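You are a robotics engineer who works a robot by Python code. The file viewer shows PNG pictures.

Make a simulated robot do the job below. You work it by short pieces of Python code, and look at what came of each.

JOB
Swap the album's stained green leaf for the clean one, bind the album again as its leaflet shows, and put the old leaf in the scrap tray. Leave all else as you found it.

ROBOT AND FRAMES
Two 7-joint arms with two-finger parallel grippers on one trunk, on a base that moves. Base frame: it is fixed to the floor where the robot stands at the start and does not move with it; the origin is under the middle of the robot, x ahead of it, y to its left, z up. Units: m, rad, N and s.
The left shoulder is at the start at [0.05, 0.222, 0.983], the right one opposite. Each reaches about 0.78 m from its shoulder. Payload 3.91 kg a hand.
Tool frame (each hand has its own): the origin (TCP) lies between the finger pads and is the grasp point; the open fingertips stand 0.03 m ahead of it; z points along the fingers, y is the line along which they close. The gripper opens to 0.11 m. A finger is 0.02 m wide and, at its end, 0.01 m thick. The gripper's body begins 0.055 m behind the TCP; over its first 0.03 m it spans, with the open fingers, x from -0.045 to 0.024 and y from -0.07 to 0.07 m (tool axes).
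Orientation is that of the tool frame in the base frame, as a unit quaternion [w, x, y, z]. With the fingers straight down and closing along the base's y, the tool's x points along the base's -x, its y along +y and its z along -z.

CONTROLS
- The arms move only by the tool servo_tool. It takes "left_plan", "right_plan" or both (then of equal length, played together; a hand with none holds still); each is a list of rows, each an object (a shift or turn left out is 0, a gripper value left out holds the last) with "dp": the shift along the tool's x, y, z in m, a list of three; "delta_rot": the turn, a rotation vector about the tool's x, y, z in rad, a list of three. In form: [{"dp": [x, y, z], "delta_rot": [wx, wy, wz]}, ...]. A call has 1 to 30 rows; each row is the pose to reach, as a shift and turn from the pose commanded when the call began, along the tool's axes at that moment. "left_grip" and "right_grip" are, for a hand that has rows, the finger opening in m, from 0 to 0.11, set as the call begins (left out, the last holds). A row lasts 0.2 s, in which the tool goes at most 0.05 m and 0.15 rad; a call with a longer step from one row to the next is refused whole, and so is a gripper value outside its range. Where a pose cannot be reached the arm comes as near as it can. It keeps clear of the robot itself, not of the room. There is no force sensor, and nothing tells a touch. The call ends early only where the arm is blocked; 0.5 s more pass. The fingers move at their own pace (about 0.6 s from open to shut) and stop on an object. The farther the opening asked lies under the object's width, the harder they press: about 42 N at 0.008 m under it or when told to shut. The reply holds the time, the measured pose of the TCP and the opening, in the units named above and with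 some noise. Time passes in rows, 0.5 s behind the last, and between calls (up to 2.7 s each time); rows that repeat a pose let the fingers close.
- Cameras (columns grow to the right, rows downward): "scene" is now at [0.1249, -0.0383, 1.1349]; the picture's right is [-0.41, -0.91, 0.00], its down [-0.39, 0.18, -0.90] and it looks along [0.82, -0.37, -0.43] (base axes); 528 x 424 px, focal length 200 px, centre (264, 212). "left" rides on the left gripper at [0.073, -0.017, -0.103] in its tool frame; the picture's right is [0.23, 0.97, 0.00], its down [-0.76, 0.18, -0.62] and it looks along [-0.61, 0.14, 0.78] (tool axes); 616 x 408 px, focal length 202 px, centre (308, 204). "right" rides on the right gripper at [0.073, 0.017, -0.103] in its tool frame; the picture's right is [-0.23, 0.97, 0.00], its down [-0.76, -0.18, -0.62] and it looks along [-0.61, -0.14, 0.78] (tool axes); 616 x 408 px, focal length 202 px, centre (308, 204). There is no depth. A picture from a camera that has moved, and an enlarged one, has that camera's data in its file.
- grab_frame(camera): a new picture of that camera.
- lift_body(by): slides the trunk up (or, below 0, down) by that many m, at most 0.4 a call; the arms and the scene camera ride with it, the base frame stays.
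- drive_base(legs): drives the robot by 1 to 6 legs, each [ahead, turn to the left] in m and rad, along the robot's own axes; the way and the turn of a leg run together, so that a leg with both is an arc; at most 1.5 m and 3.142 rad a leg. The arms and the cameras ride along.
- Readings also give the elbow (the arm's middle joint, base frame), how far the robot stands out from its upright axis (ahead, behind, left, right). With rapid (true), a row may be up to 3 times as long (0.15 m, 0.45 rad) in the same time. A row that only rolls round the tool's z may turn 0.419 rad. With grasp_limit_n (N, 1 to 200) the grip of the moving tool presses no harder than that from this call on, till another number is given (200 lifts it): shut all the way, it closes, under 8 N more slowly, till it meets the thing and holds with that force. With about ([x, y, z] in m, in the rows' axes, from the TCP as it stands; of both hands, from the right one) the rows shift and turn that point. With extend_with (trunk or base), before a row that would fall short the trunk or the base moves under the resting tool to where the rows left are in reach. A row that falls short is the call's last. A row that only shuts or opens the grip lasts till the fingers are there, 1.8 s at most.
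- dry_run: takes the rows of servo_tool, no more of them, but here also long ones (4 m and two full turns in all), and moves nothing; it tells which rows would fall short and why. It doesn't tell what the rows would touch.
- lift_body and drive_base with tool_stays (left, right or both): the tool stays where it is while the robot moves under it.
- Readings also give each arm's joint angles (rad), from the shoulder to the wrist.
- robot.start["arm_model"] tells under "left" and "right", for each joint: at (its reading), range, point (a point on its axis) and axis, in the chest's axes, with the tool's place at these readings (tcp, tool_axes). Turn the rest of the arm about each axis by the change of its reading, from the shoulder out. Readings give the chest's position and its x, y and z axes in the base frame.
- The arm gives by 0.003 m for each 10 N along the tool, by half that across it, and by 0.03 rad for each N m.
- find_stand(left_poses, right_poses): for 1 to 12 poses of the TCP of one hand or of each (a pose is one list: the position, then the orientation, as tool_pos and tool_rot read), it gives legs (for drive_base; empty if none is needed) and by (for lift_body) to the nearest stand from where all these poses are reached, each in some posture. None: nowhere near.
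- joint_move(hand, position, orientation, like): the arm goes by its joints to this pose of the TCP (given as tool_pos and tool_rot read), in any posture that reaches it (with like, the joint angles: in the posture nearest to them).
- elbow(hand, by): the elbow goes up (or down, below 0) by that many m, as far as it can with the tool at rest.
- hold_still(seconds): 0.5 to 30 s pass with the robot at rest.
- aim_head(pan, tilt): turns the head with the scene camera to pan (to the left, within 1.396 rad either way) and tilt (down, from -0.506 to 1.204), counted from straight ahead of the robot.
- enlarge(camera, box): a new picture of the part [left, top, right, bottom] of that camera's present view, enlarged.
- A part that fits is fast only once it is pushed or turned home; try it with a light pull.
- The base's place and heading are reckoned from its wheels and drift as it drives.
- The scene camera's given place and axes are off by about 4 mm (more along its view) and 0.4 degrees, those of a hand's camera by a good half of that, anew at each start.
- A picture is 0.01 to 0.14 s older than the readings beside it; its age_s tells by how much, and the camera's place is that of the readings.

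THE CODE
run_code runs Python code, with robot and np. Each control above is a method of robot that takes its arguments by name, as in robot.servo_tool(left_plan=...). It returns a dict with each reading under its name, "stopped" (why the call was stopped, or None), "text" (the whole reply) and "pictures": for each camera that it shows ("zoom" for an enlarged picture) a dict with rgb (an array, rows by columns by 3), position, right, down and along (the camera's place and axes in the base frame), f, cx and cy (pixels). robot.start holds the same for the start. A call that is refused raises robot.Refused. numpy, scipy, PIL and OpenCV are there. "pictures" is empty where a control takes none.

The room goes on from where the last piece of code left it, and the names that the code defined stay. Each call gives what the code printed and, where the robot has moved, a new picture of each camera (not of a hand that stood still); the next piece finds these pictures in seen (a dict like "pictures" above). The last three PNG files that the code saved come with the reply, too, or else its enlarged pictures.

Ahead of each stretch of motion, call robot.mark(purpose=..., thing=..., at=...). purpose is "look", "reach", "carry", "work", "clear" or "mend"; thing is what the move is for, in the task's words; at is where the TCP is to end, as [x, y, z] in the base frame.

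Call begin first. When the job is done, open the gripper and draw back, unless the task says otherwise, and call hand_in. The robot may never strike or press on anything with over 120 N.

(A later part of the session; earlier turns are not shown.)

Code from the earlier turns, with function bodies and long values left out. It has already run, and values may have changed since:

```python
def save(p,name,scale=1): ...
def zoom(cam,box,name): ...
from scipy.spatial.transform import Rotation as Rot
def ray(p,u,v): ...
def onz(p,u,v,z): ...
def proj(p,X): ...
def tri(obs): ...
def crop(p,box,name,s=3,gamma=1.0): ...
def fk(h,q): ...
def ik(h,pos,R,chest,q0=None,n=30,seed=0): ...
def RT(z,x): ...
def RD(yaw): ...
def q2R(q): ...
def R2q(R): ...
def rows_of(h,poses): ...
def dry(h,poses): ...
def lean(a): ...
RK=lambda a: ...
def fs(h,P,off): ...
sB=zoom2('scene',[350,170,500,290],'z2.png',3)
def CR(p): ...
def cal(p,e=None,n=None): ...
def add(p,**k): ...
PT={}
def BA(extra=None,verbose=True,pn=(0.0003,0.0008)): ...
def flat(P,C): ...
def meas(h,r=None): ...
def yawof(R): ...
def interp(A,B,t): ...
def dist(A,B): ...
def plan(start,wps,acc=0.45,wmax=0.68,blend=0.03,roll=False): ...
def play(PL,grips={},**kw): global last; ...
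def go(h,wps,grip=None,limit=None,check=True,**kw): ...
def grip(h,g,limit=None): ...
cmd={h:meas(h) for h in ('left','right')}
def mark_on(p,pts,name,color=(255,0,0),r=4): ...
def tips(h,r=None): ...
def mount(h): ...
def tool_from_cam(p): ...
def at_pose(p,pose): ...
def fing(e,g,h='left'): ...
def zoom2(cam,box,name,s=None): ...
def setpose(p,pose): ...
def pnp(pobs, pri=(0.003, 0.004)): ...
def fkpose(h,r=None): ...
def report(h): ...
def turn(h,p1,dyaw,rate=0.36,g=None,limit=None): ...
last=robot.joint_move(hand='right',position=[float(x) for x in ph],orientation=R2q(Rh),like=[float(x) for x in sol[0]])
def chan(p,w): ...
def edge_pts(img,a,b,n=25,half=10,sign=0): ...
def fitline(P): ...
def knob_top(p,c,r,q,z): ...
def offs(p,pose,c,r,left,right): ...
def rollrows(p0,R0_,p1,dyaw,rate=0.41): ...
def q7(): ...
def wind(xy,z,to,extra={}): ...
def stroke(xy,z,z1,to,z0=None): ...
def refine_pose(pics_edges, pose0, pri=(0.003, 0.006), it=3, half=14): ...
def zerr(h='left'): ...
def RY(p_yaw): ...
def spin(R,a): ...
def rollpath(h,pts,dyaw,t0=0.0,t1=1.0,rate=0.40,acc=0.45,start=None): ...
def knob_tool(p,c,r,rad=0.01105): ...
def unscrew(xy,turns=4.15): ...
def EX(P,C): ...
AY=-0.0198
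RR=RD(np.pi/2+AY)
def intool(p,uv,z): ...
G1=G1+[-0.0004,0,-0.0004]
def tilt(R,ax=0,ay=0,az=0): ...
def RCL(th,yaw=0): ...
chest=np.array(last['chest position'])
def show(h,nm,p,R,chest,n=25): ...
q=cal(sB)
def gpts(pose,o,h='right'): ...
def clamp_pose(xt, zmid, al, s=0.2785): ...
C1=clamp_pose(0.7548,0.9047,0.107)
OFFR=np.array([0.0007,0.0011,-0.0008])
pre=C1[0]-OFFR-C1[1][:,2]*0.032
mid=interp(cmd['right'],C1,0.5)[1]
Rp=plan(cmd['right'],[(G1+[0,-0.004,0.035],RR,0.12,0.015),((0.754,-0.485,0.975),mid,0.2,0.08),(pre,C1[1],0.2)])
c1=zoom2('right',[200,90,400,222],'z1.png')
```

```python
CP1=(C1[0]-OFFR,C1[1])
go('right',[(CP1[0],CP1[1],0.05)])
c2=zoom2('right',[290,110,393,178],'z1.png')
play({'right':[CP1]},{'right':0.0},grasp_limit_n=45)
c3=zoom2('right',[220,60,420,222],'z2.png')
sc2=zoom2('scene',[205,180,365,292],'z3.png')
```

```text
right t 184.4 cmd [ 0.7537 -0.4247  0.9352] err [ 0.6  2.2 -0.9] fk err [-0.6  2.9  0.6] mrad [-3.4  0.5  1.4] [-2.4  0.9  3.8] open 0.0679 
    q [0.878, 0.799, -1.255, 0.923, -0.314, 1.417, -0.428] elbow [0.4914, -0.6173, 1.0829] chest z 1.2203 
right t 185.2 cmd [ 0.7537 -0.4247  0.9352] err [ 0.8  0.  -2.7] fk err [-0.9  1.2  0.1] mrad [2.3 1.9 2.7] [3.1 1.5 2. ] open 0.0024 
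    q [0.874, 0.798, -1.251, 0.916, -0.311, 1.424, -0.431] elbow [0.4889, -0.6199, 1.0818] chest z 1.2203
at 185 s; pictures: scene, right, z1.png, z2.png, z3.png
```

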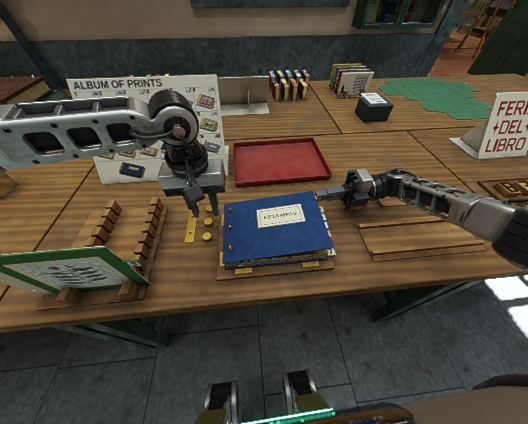

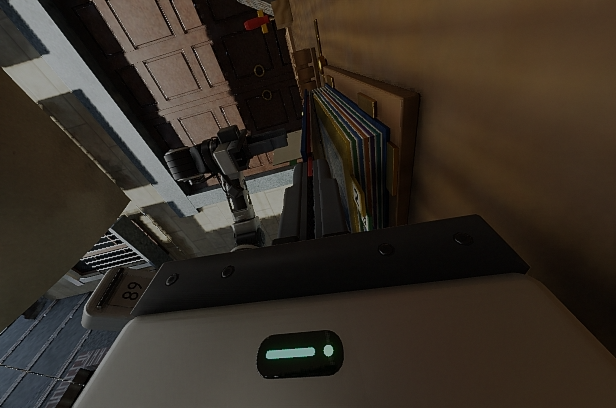

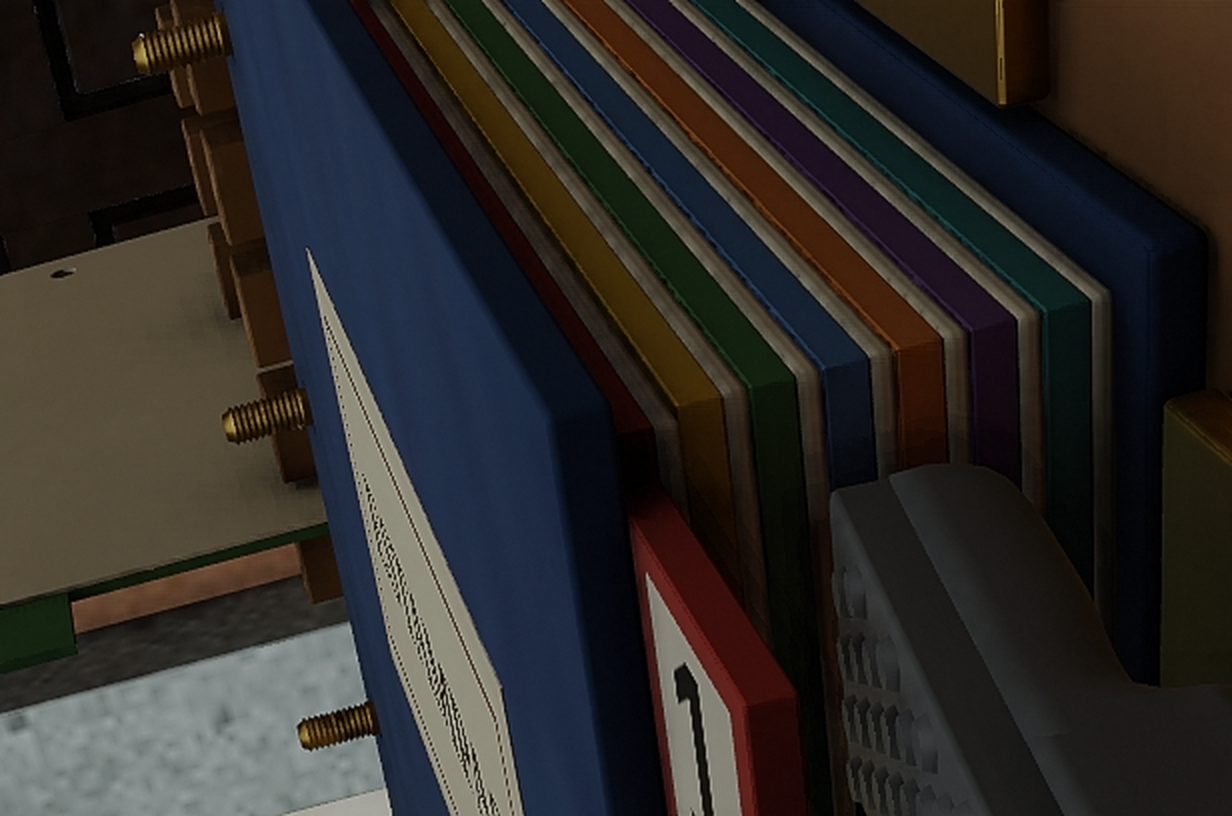

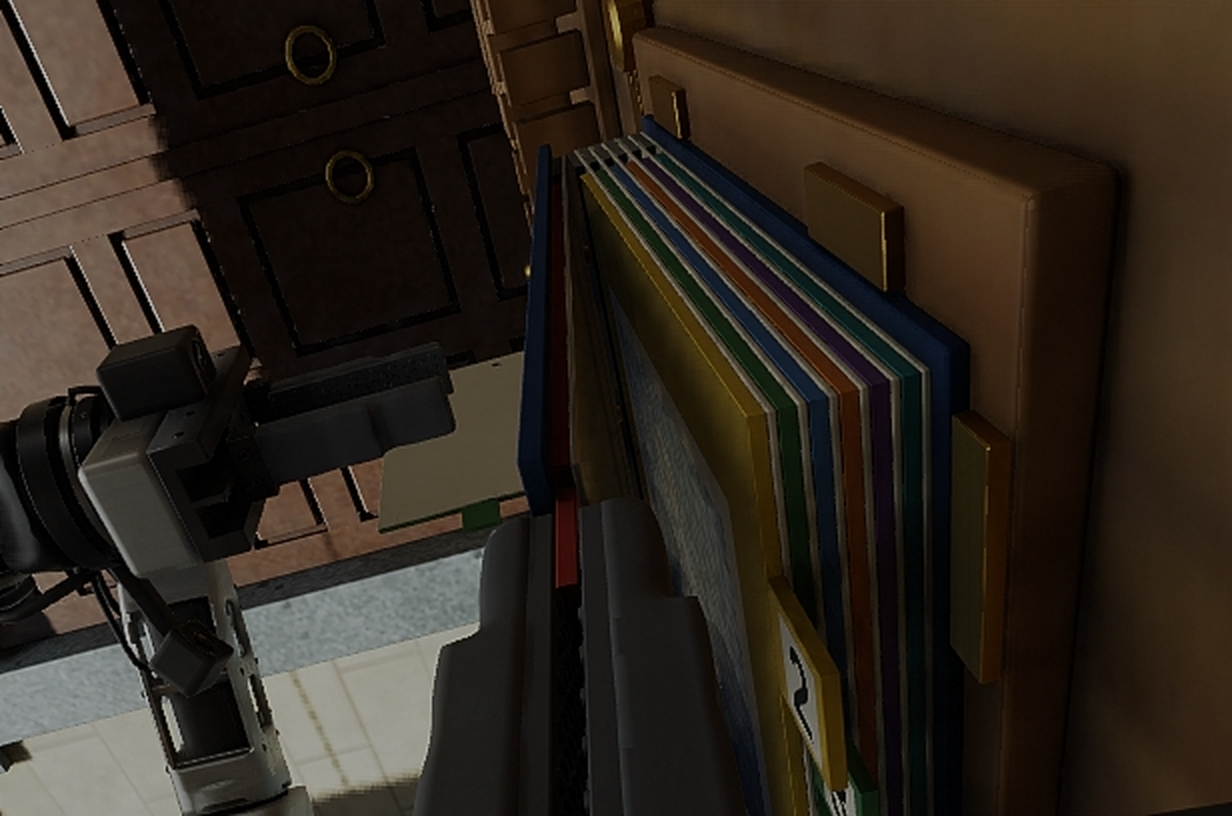

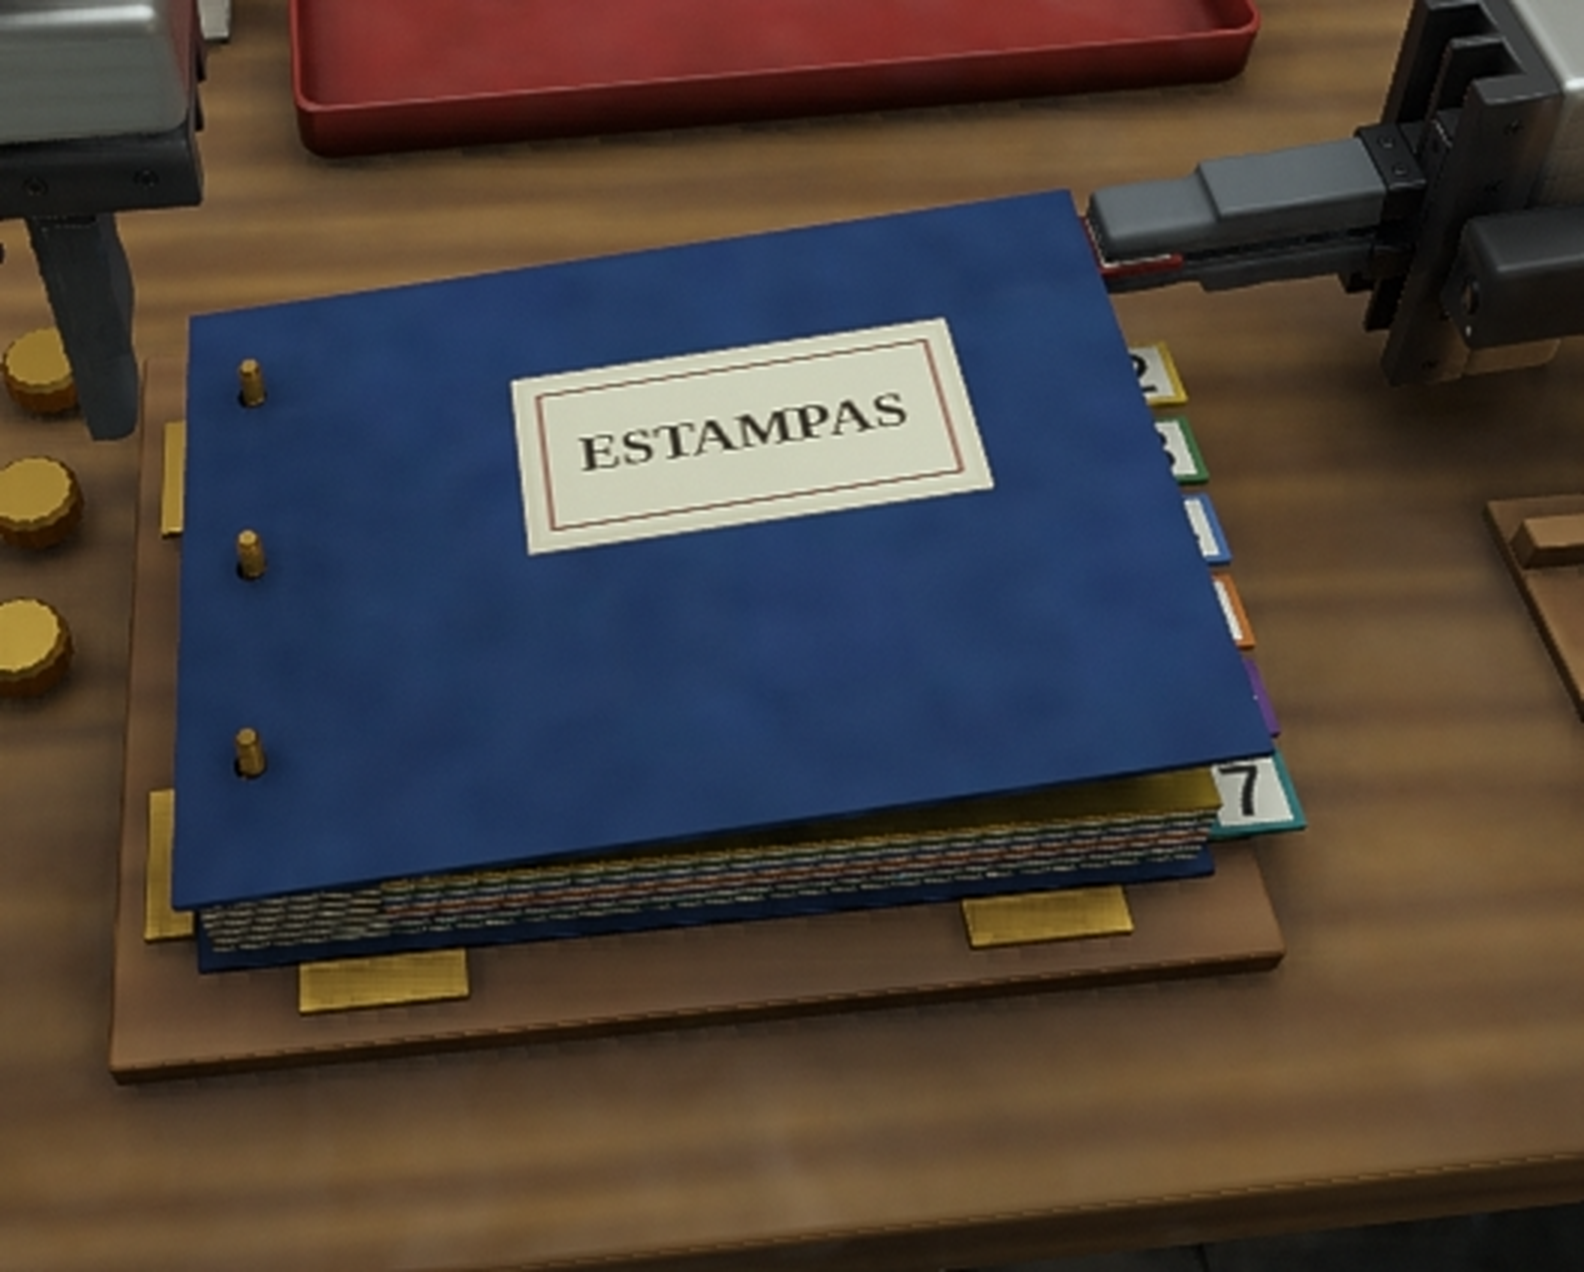

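```python
SH=0.266
def hole_of(P): return P[0]+P[1][:,2]*SH
def pose_h(H,al,roll=0,yaw=0):
    R=Rot.from_rotvec([0,roll,0]).as_matrix()@RCL(al,yaw); return np.array(H)-R[:,2]*SH,R
H0=hole_of(CP1); print(H0)
def lift_rows(Ha,ala,Hb,alb,n,ra=0,rb=0):
    t=np.linspace(0,1,n+1)[1:]; t=0.5*t+0.5*(3*t**2-2*t**3)
    return [pose_h(np.array(Ha)+(np.array(Hb)-np.array(Ha))*k,ala+(alb-ala)*k,ra+(rb-ra)*k) for k in t]
robot.mark(purpose='carry',thing='red leaf with spacer and cover, to the rest on the right',at=[0.51,-0.70,0.879])
H1=H0+[0,-0.001,0.016]
play({'right':lift_rows(H0,0.107,H1,0.05,6,0,0.005)})
ob2=zoom2('left',[150,20,420,199],'z1.png')
c3=zoom2('right',[220,60,420,222],'z2.png')
sc2=zoom2('scene',[205,180,365,292],'z3.png')
```

```text
[ 0.759  -0.1603  0.9068]
right t 187.0 cmd [ 0.7538 -0.4269  0.9361] err [ 0.3 -1.1 -0.9] fk err [-0.7  0.3  0.1] mrad [-9.4 -6.8  1.5] [-9.6 -7.  -0.8] open 0.0024 
    q [0.86, 0.78, -1.234, 0.874, -0.284, 1.466, -0.452] elbow [0.495, -0.613, 1.0772] chest z 1.2203
at 187 s; pictures: scene, z1.png, z2.png, z3.png
```

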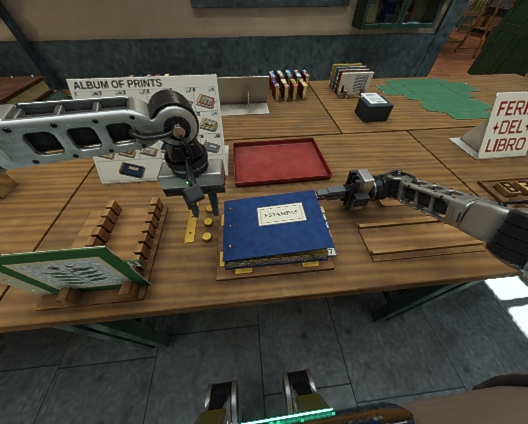

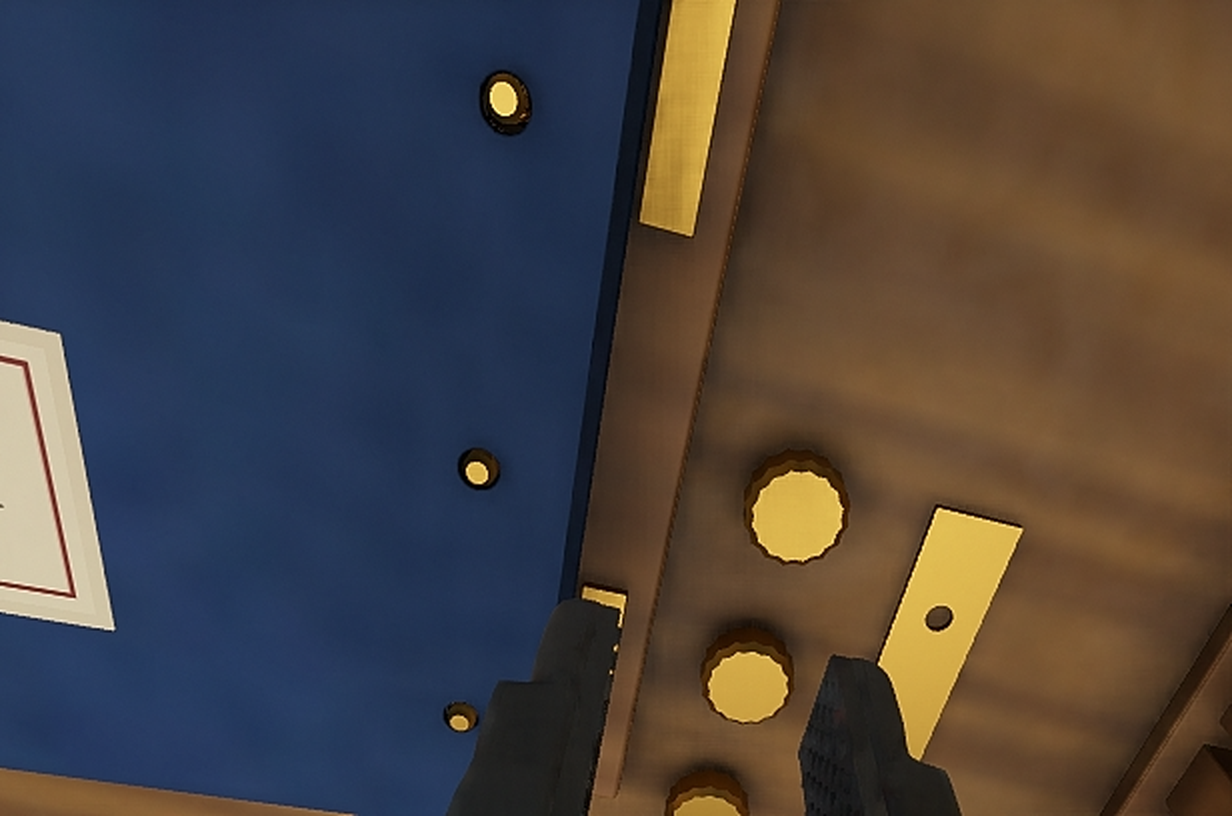

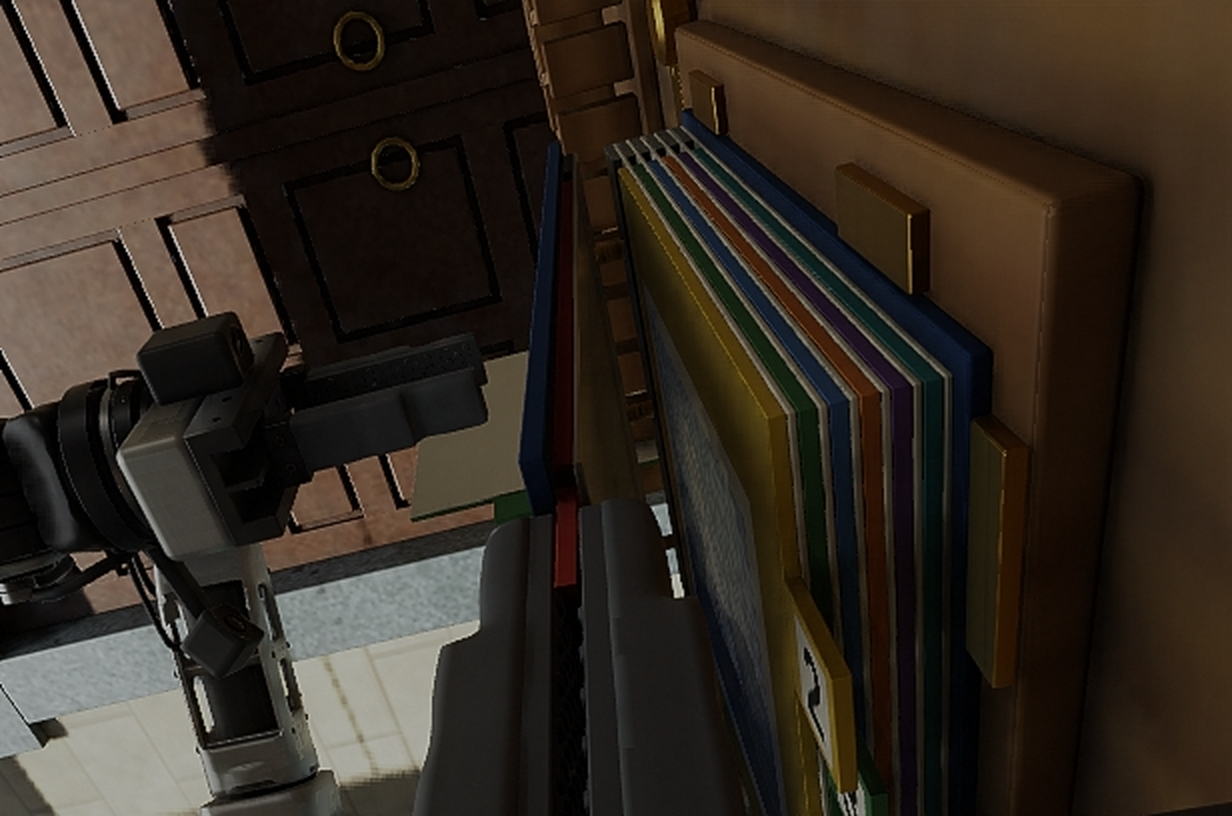

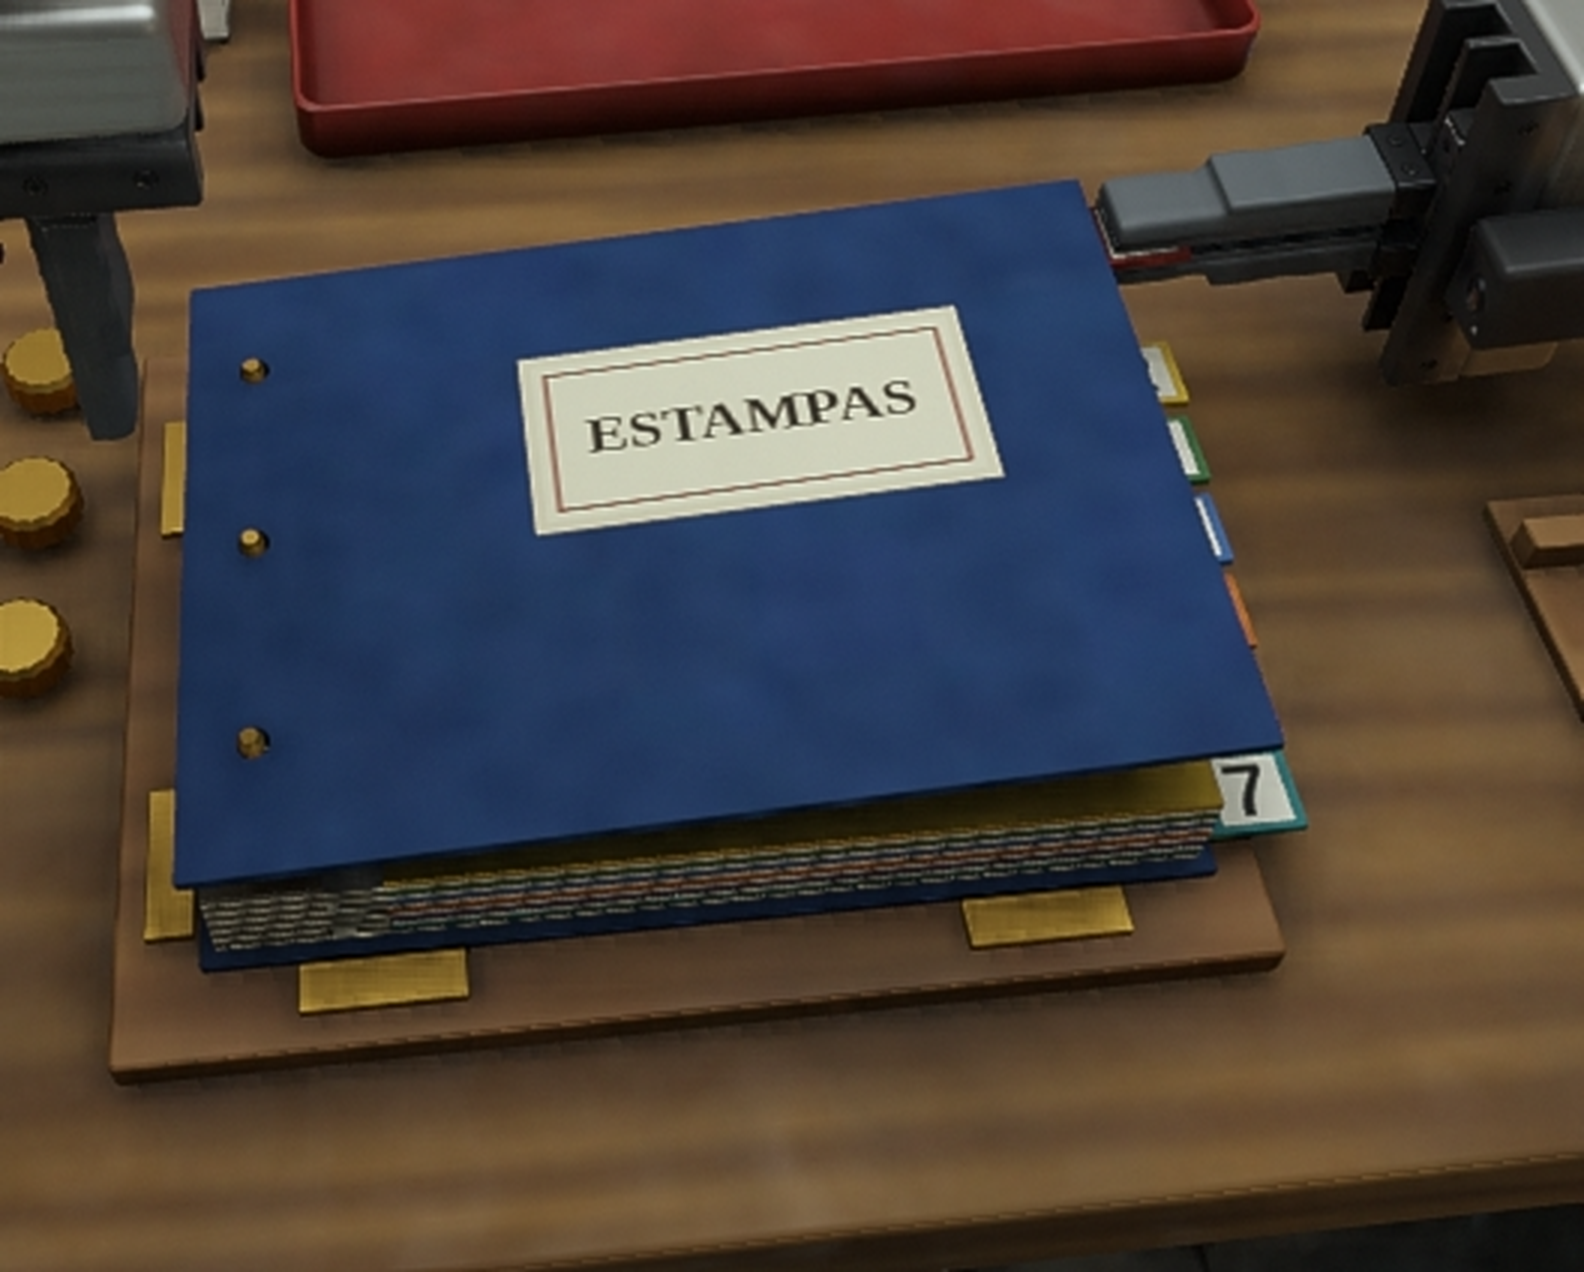

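```python
H2=H0+[0,-0.0007,0.037]
play({'right':lift_rows(H1,0.05,H2,-0.015,7,0.005,0.014)})
REFP=dict(cmd=cmd['right'],left=zoom2('left',[150,20,420,199],'z1.png'),right=zoom2('right',[220,60,420,222],'z2.png'),scene=zoom2('scene',[205,180,365,292],'z3.png'))
```

```text
right t 188.6 cmd [ 0.7536 -0.4269  0.9399] err [ 0.1  0.2 -0.7] fk err [-1.   1.2  1.2] mrad [-12.1  -6.7   1.6] [-9.3 -7.9  1.4] open 0.0024 
    q [0.845, 0.757, -1.213, 0.838, -0.246, 1.513, -0.457] elbow [0.4948, -0.6096, 1.071] chest z 1.2203
at 189 s; pictures: scene, right, z1.png, z2.png, z3.png
```

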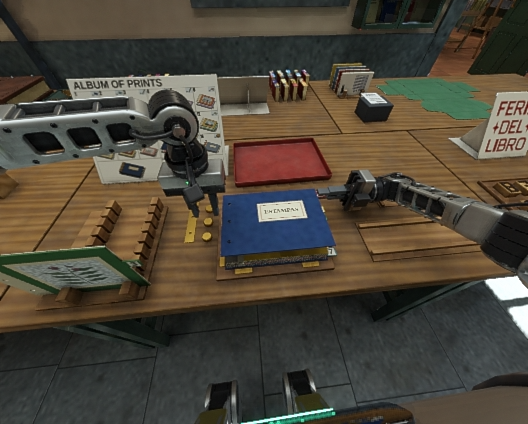

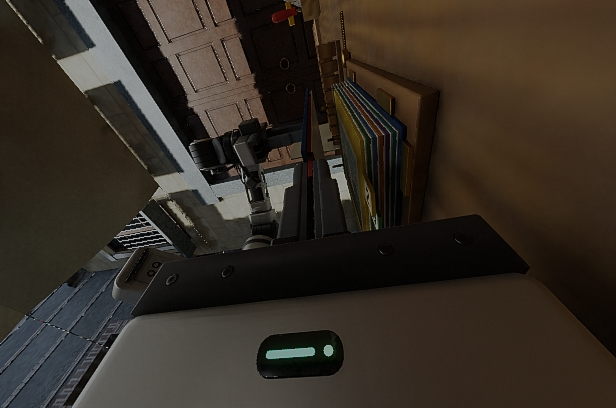

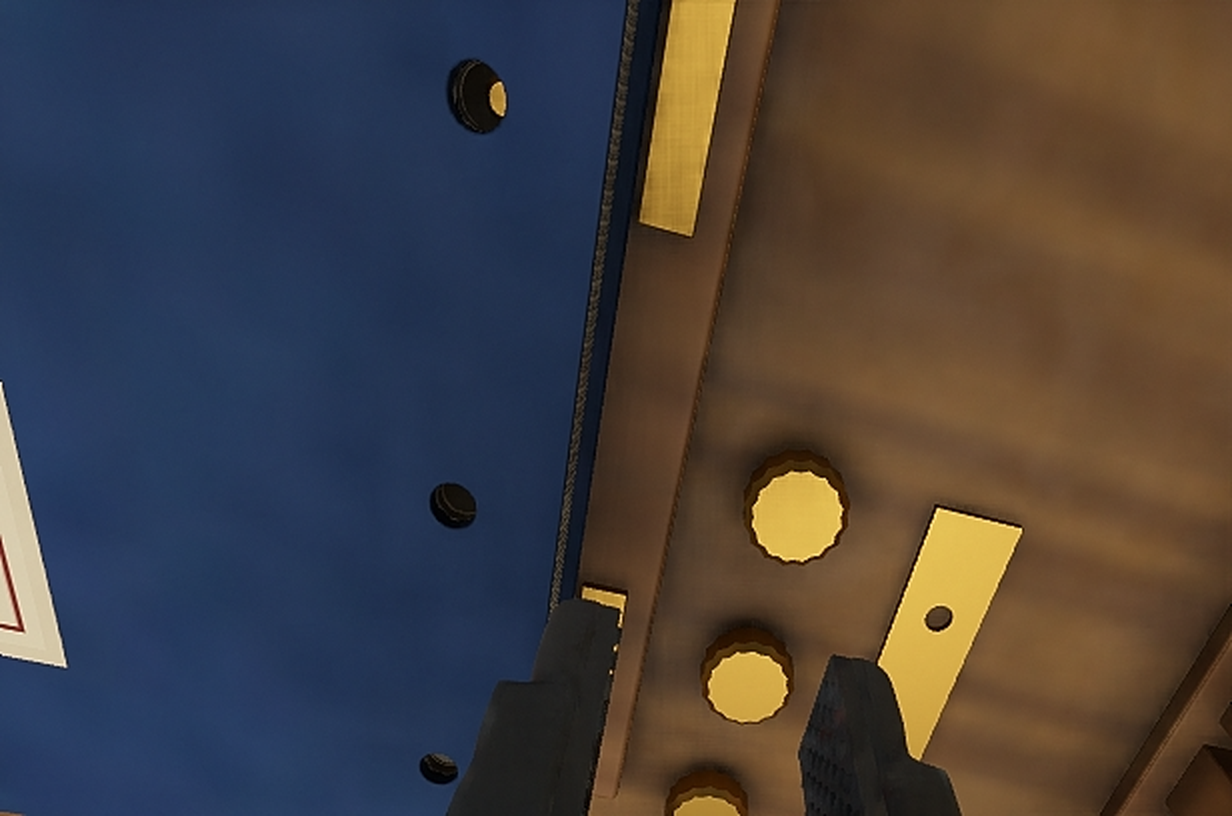

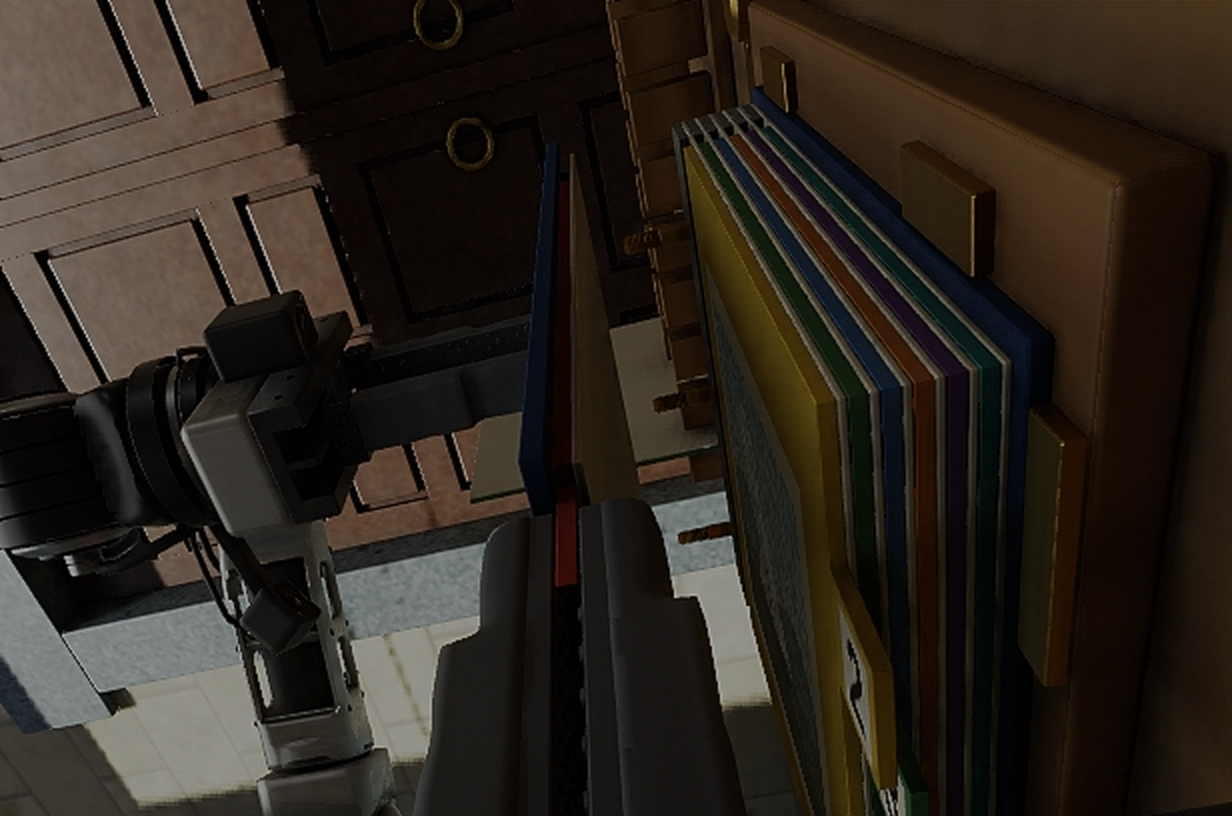

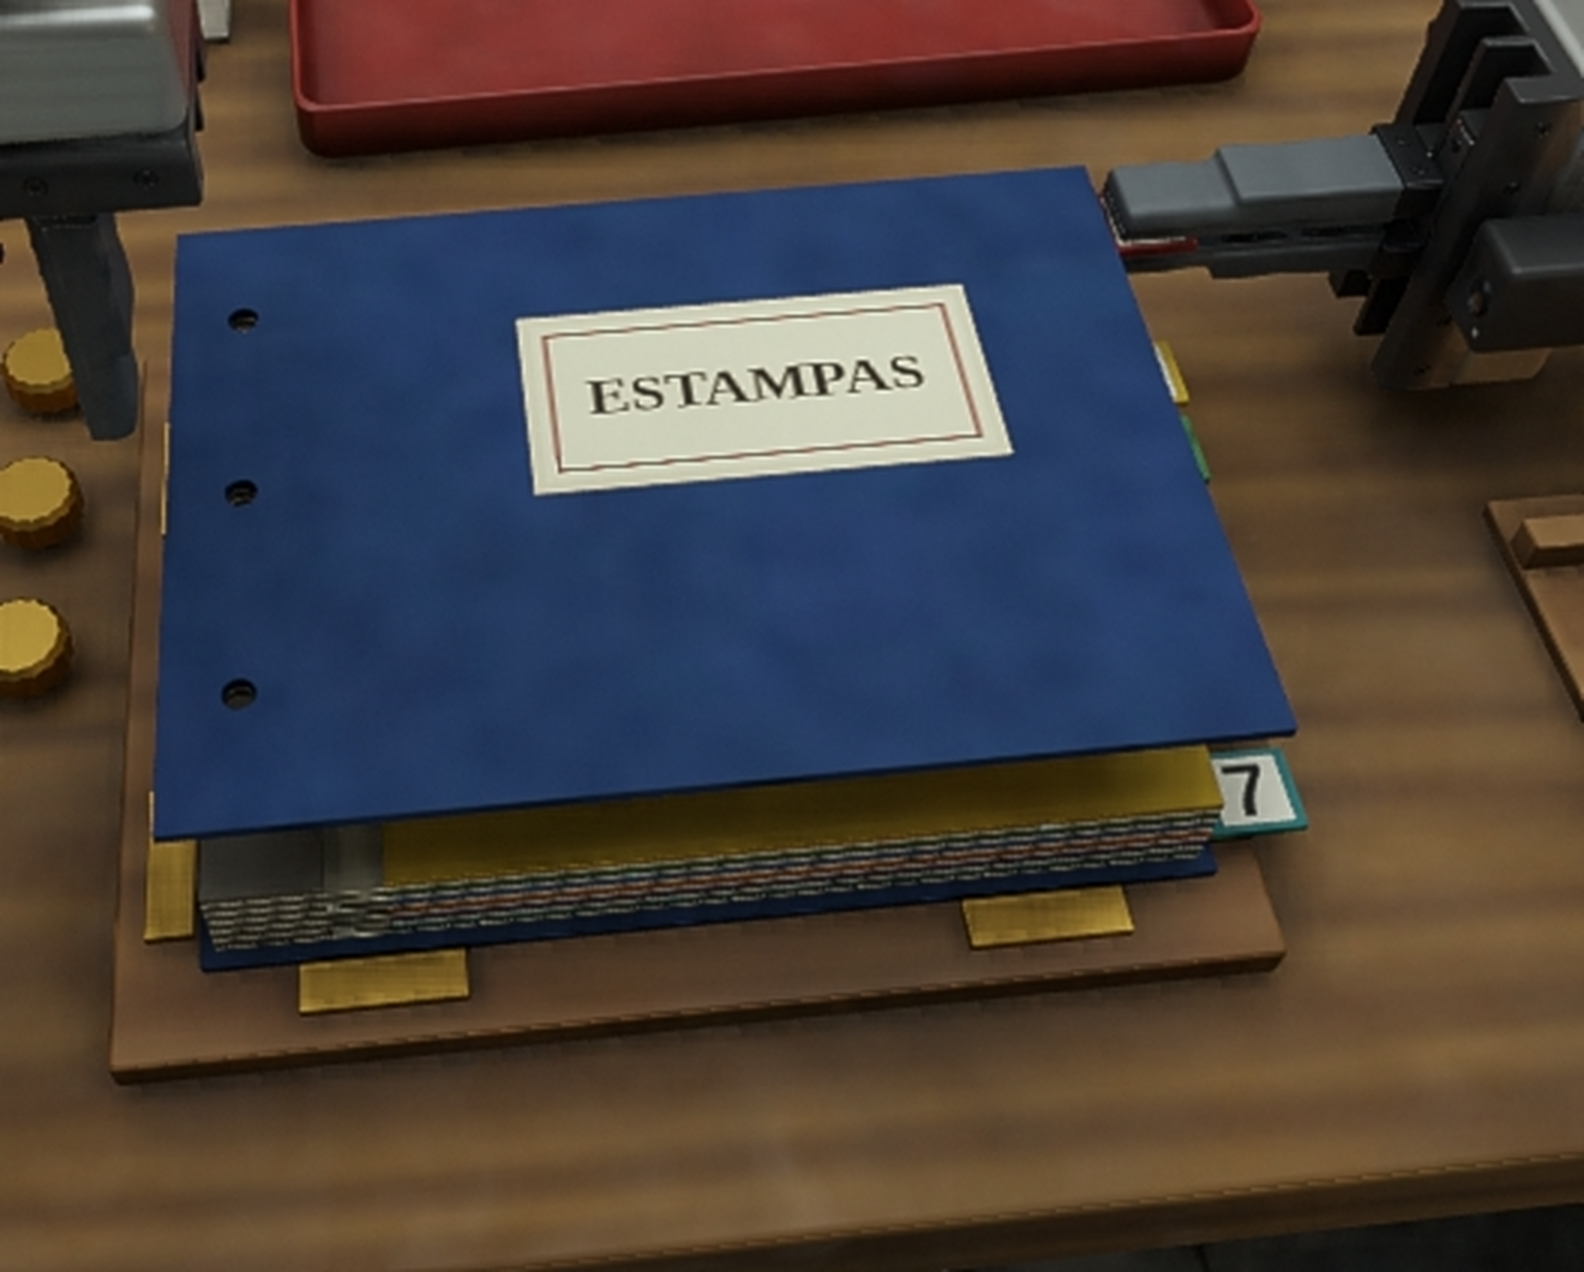

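```python
REFP['hole']=zoom2('left',[215,15,318,83],None)
Rlev=cmd['right'][1]; p0=cmd['right'][0]
PK=np.array([0.485,-0.762,0.878]); RPK=spin(Rlev,-np.pi/2)
Rp=plan(cmd['right'],[(p0+[0,0,0.028],Rlev,0.08,0.012),((0.63,-0.62,0.975),spin(Rlev,-0.8),0.16,0.08),(np.r_[PK[:2],0.965],RPK,0.16,0.03),(np.r_[PK[:2],0.897],RPK,0.1)],acc=0.25,wmax=0.6)
print(len(Rp),dry('right',Rp))
for P in Rp[::2]:
    g=gpts(P,0.003); m=g[:,0]>0.51; print(np.round(P[0],3),round(g[m,2].min(),3) if m.any() else None)
```

```text
25 every row is in reach
[ 0.754 -0.427  0.945] 0.873
[ 0.746 -0.438  0.968] 0.896
[ 0.721 -0.478  0.97 ] 0.898
[ 0.695 -0.519  0.971] 0.899
[ 0.669 -0.56   0.973] 0.901
[ 0.642 -0.599  0.974] 0.902
[ 0.613 -0.635  0.973] 0.901
[ 0.582 -0.667  0.972] 0.901
[ 0.55  -0.698  0.969] 0.951
[ 0.518 -0.73   0.967] 0.949
[ 0.488 -0.759  0.956] 0.944
[ 0.485 -0.762  0.916] 0.904
[ 0.485 -0.762  0.897] 0.885
at 189 s; pictures: scene, 269_zoom.png
```

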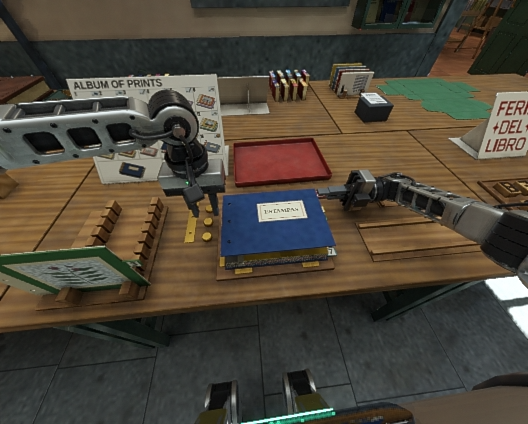

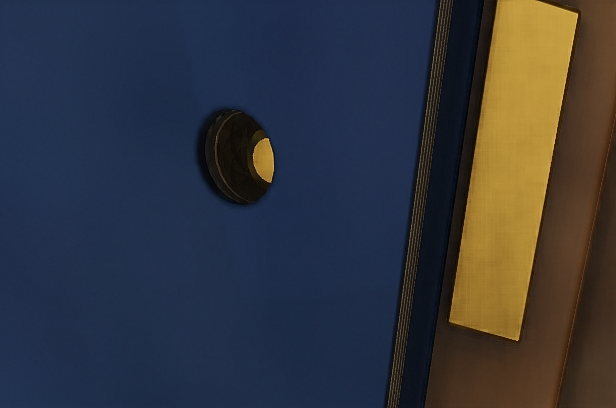

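```python
Rp=plan(cmd['right'],[(p0+[0,-0.02,0.028],Rlev,0.08,0.015),((0.63,-0.62,0.975),spin(Rlev,-0.8),0.16,0.08),(np.r_[PK[:2],0.965],RPK,0.16,0.03),(np.r_[PK[:2],0.897],RPK,0.1)],acc=0.25,wmax=0.6)
play({'right':Rp})
pk1=zoom2('right',[230,40,430,222],'z2.png')
sc2=zoom2('scene',[340,170,528,320],'z3.png')
ob3=zoom2('left',[150,20,420,199],'z1.png')
```

```text
right t 194.3 cmd [ 0.485 -0.762  0.897] err [0.9 1.  0.4] fk err [-0.4  0.4  1. ] mrad [ 0.2  0.9 -4.1] [-0.7  0.8 -1.9] open 0.0024 
    q [-0.03, 1.504, -1.611, 1.419, 1.599, 1.653, -1.471] elbow [0.3158, -0.7129, 1.1805] chest z 1.2198
at 194 s; pictures: scene, right, z2.png, z3.png, z1.png
```

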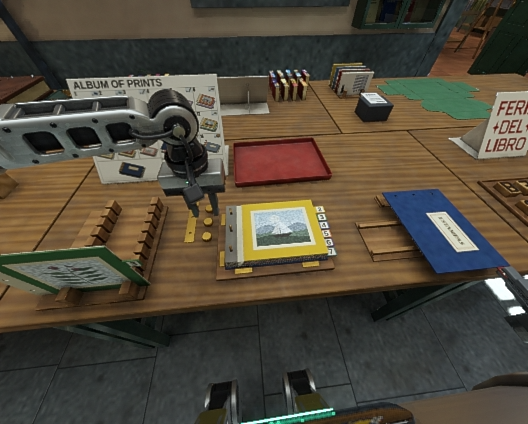

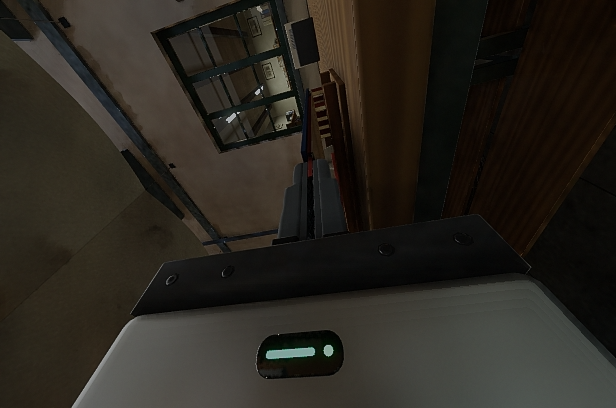

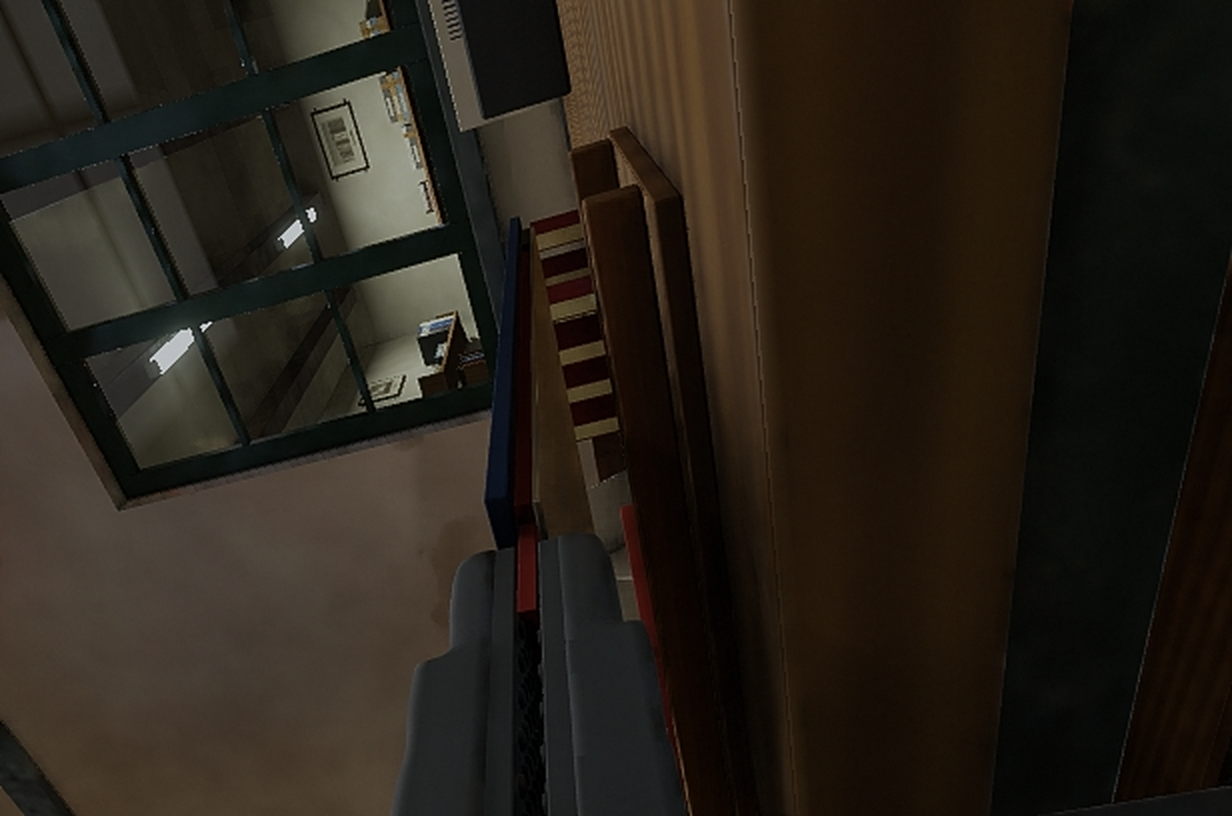

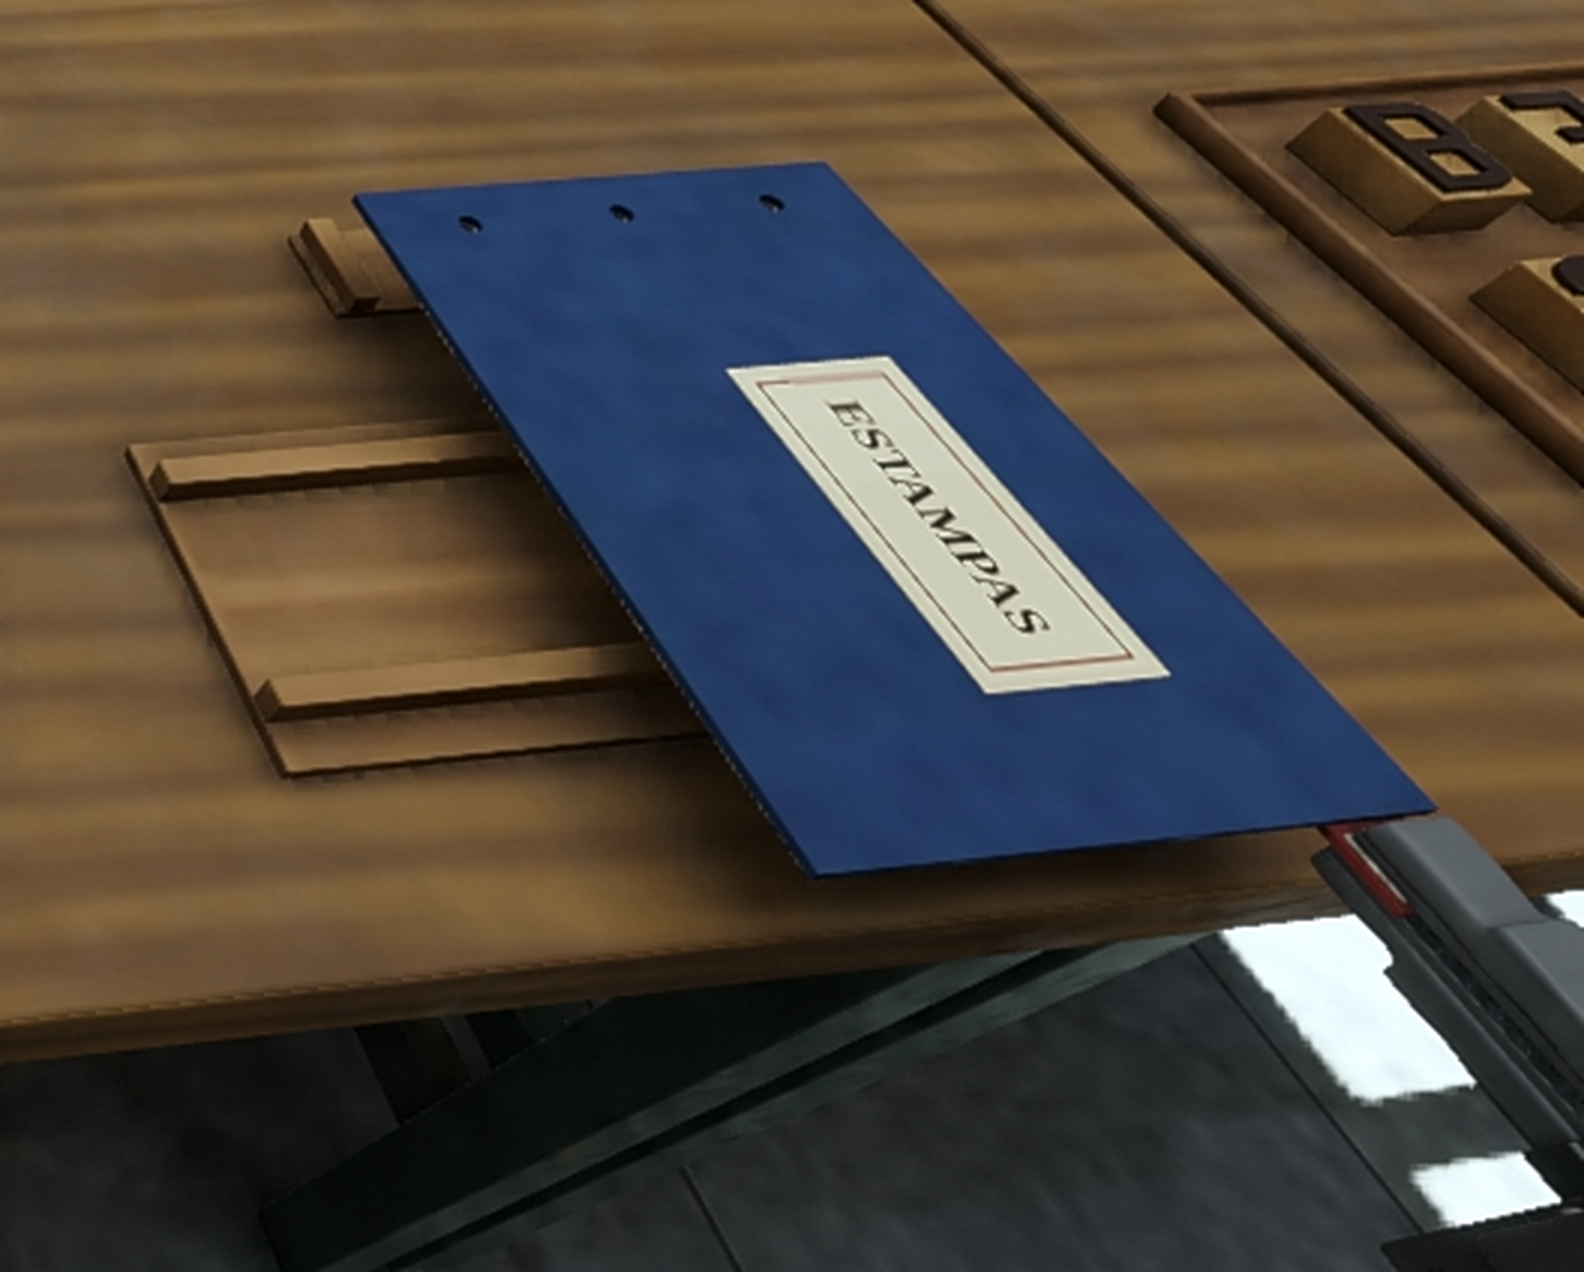

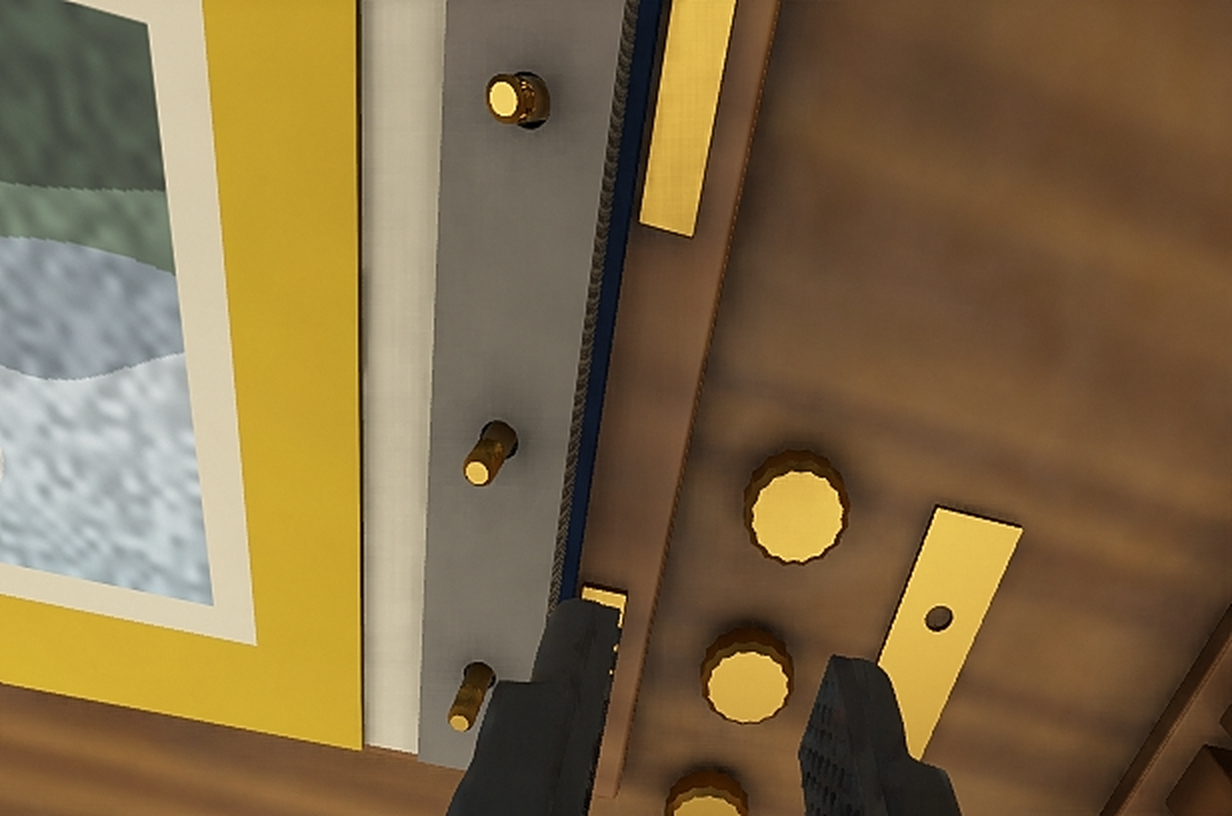

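```python
pk2=zoom2('right',[290,55,393,123],'z1.png')
def onx(p,u,v,x):
    o,d=ray(p,u,v); return o+d*(x-o[0])/d[0]
q=cal(pk1); print(q['position'])
print('near rail',tri([(q,586,203),(cal(sB),1490,729)]),onx(q,586,203,0.592),'far rail',tri([(q,570,152),(cal(sB),1237,468)]),onx(q,570,152,0.6725))
print('base bottom',tri([(q,682,195),(cal(sB),1490,822)]),'edge',onx(q,745,200,0.518),onx(q,780,600,0.518))
print('card spine corner',onx(q,535,229,0.768),'fore corner',onx(q,540,503,0.522),'far',onx(q,592,520,0.77))
```

```text
[ 0.3818 -0.8341  0.8806]
near rail (array([ 0.5911, -0.806 ,  0.8776]), [0.0005, 0.0005]) [ 0.592  -0.8062  0.878 ] far rail (array([ 0.6713, -0.8077,  0.8779]), [0.0011, 0.0011]) [ 0.6725 -0.8083  0.8788]
base bottom (array([ 0.5747, -0.8057,  0.8611]), [0.0004, 0.0004]) edge [ 0.518  -0.8114  0.8588] [ 0.518  -0.751   0.8585]
card spine corner [ 0.768 -0.779  0.896] fore corner [ 0.522  -0.7756  0.8944] far [ 0.77   -0.6585  0.8977]
at 194 s; pictures: z1.png
```

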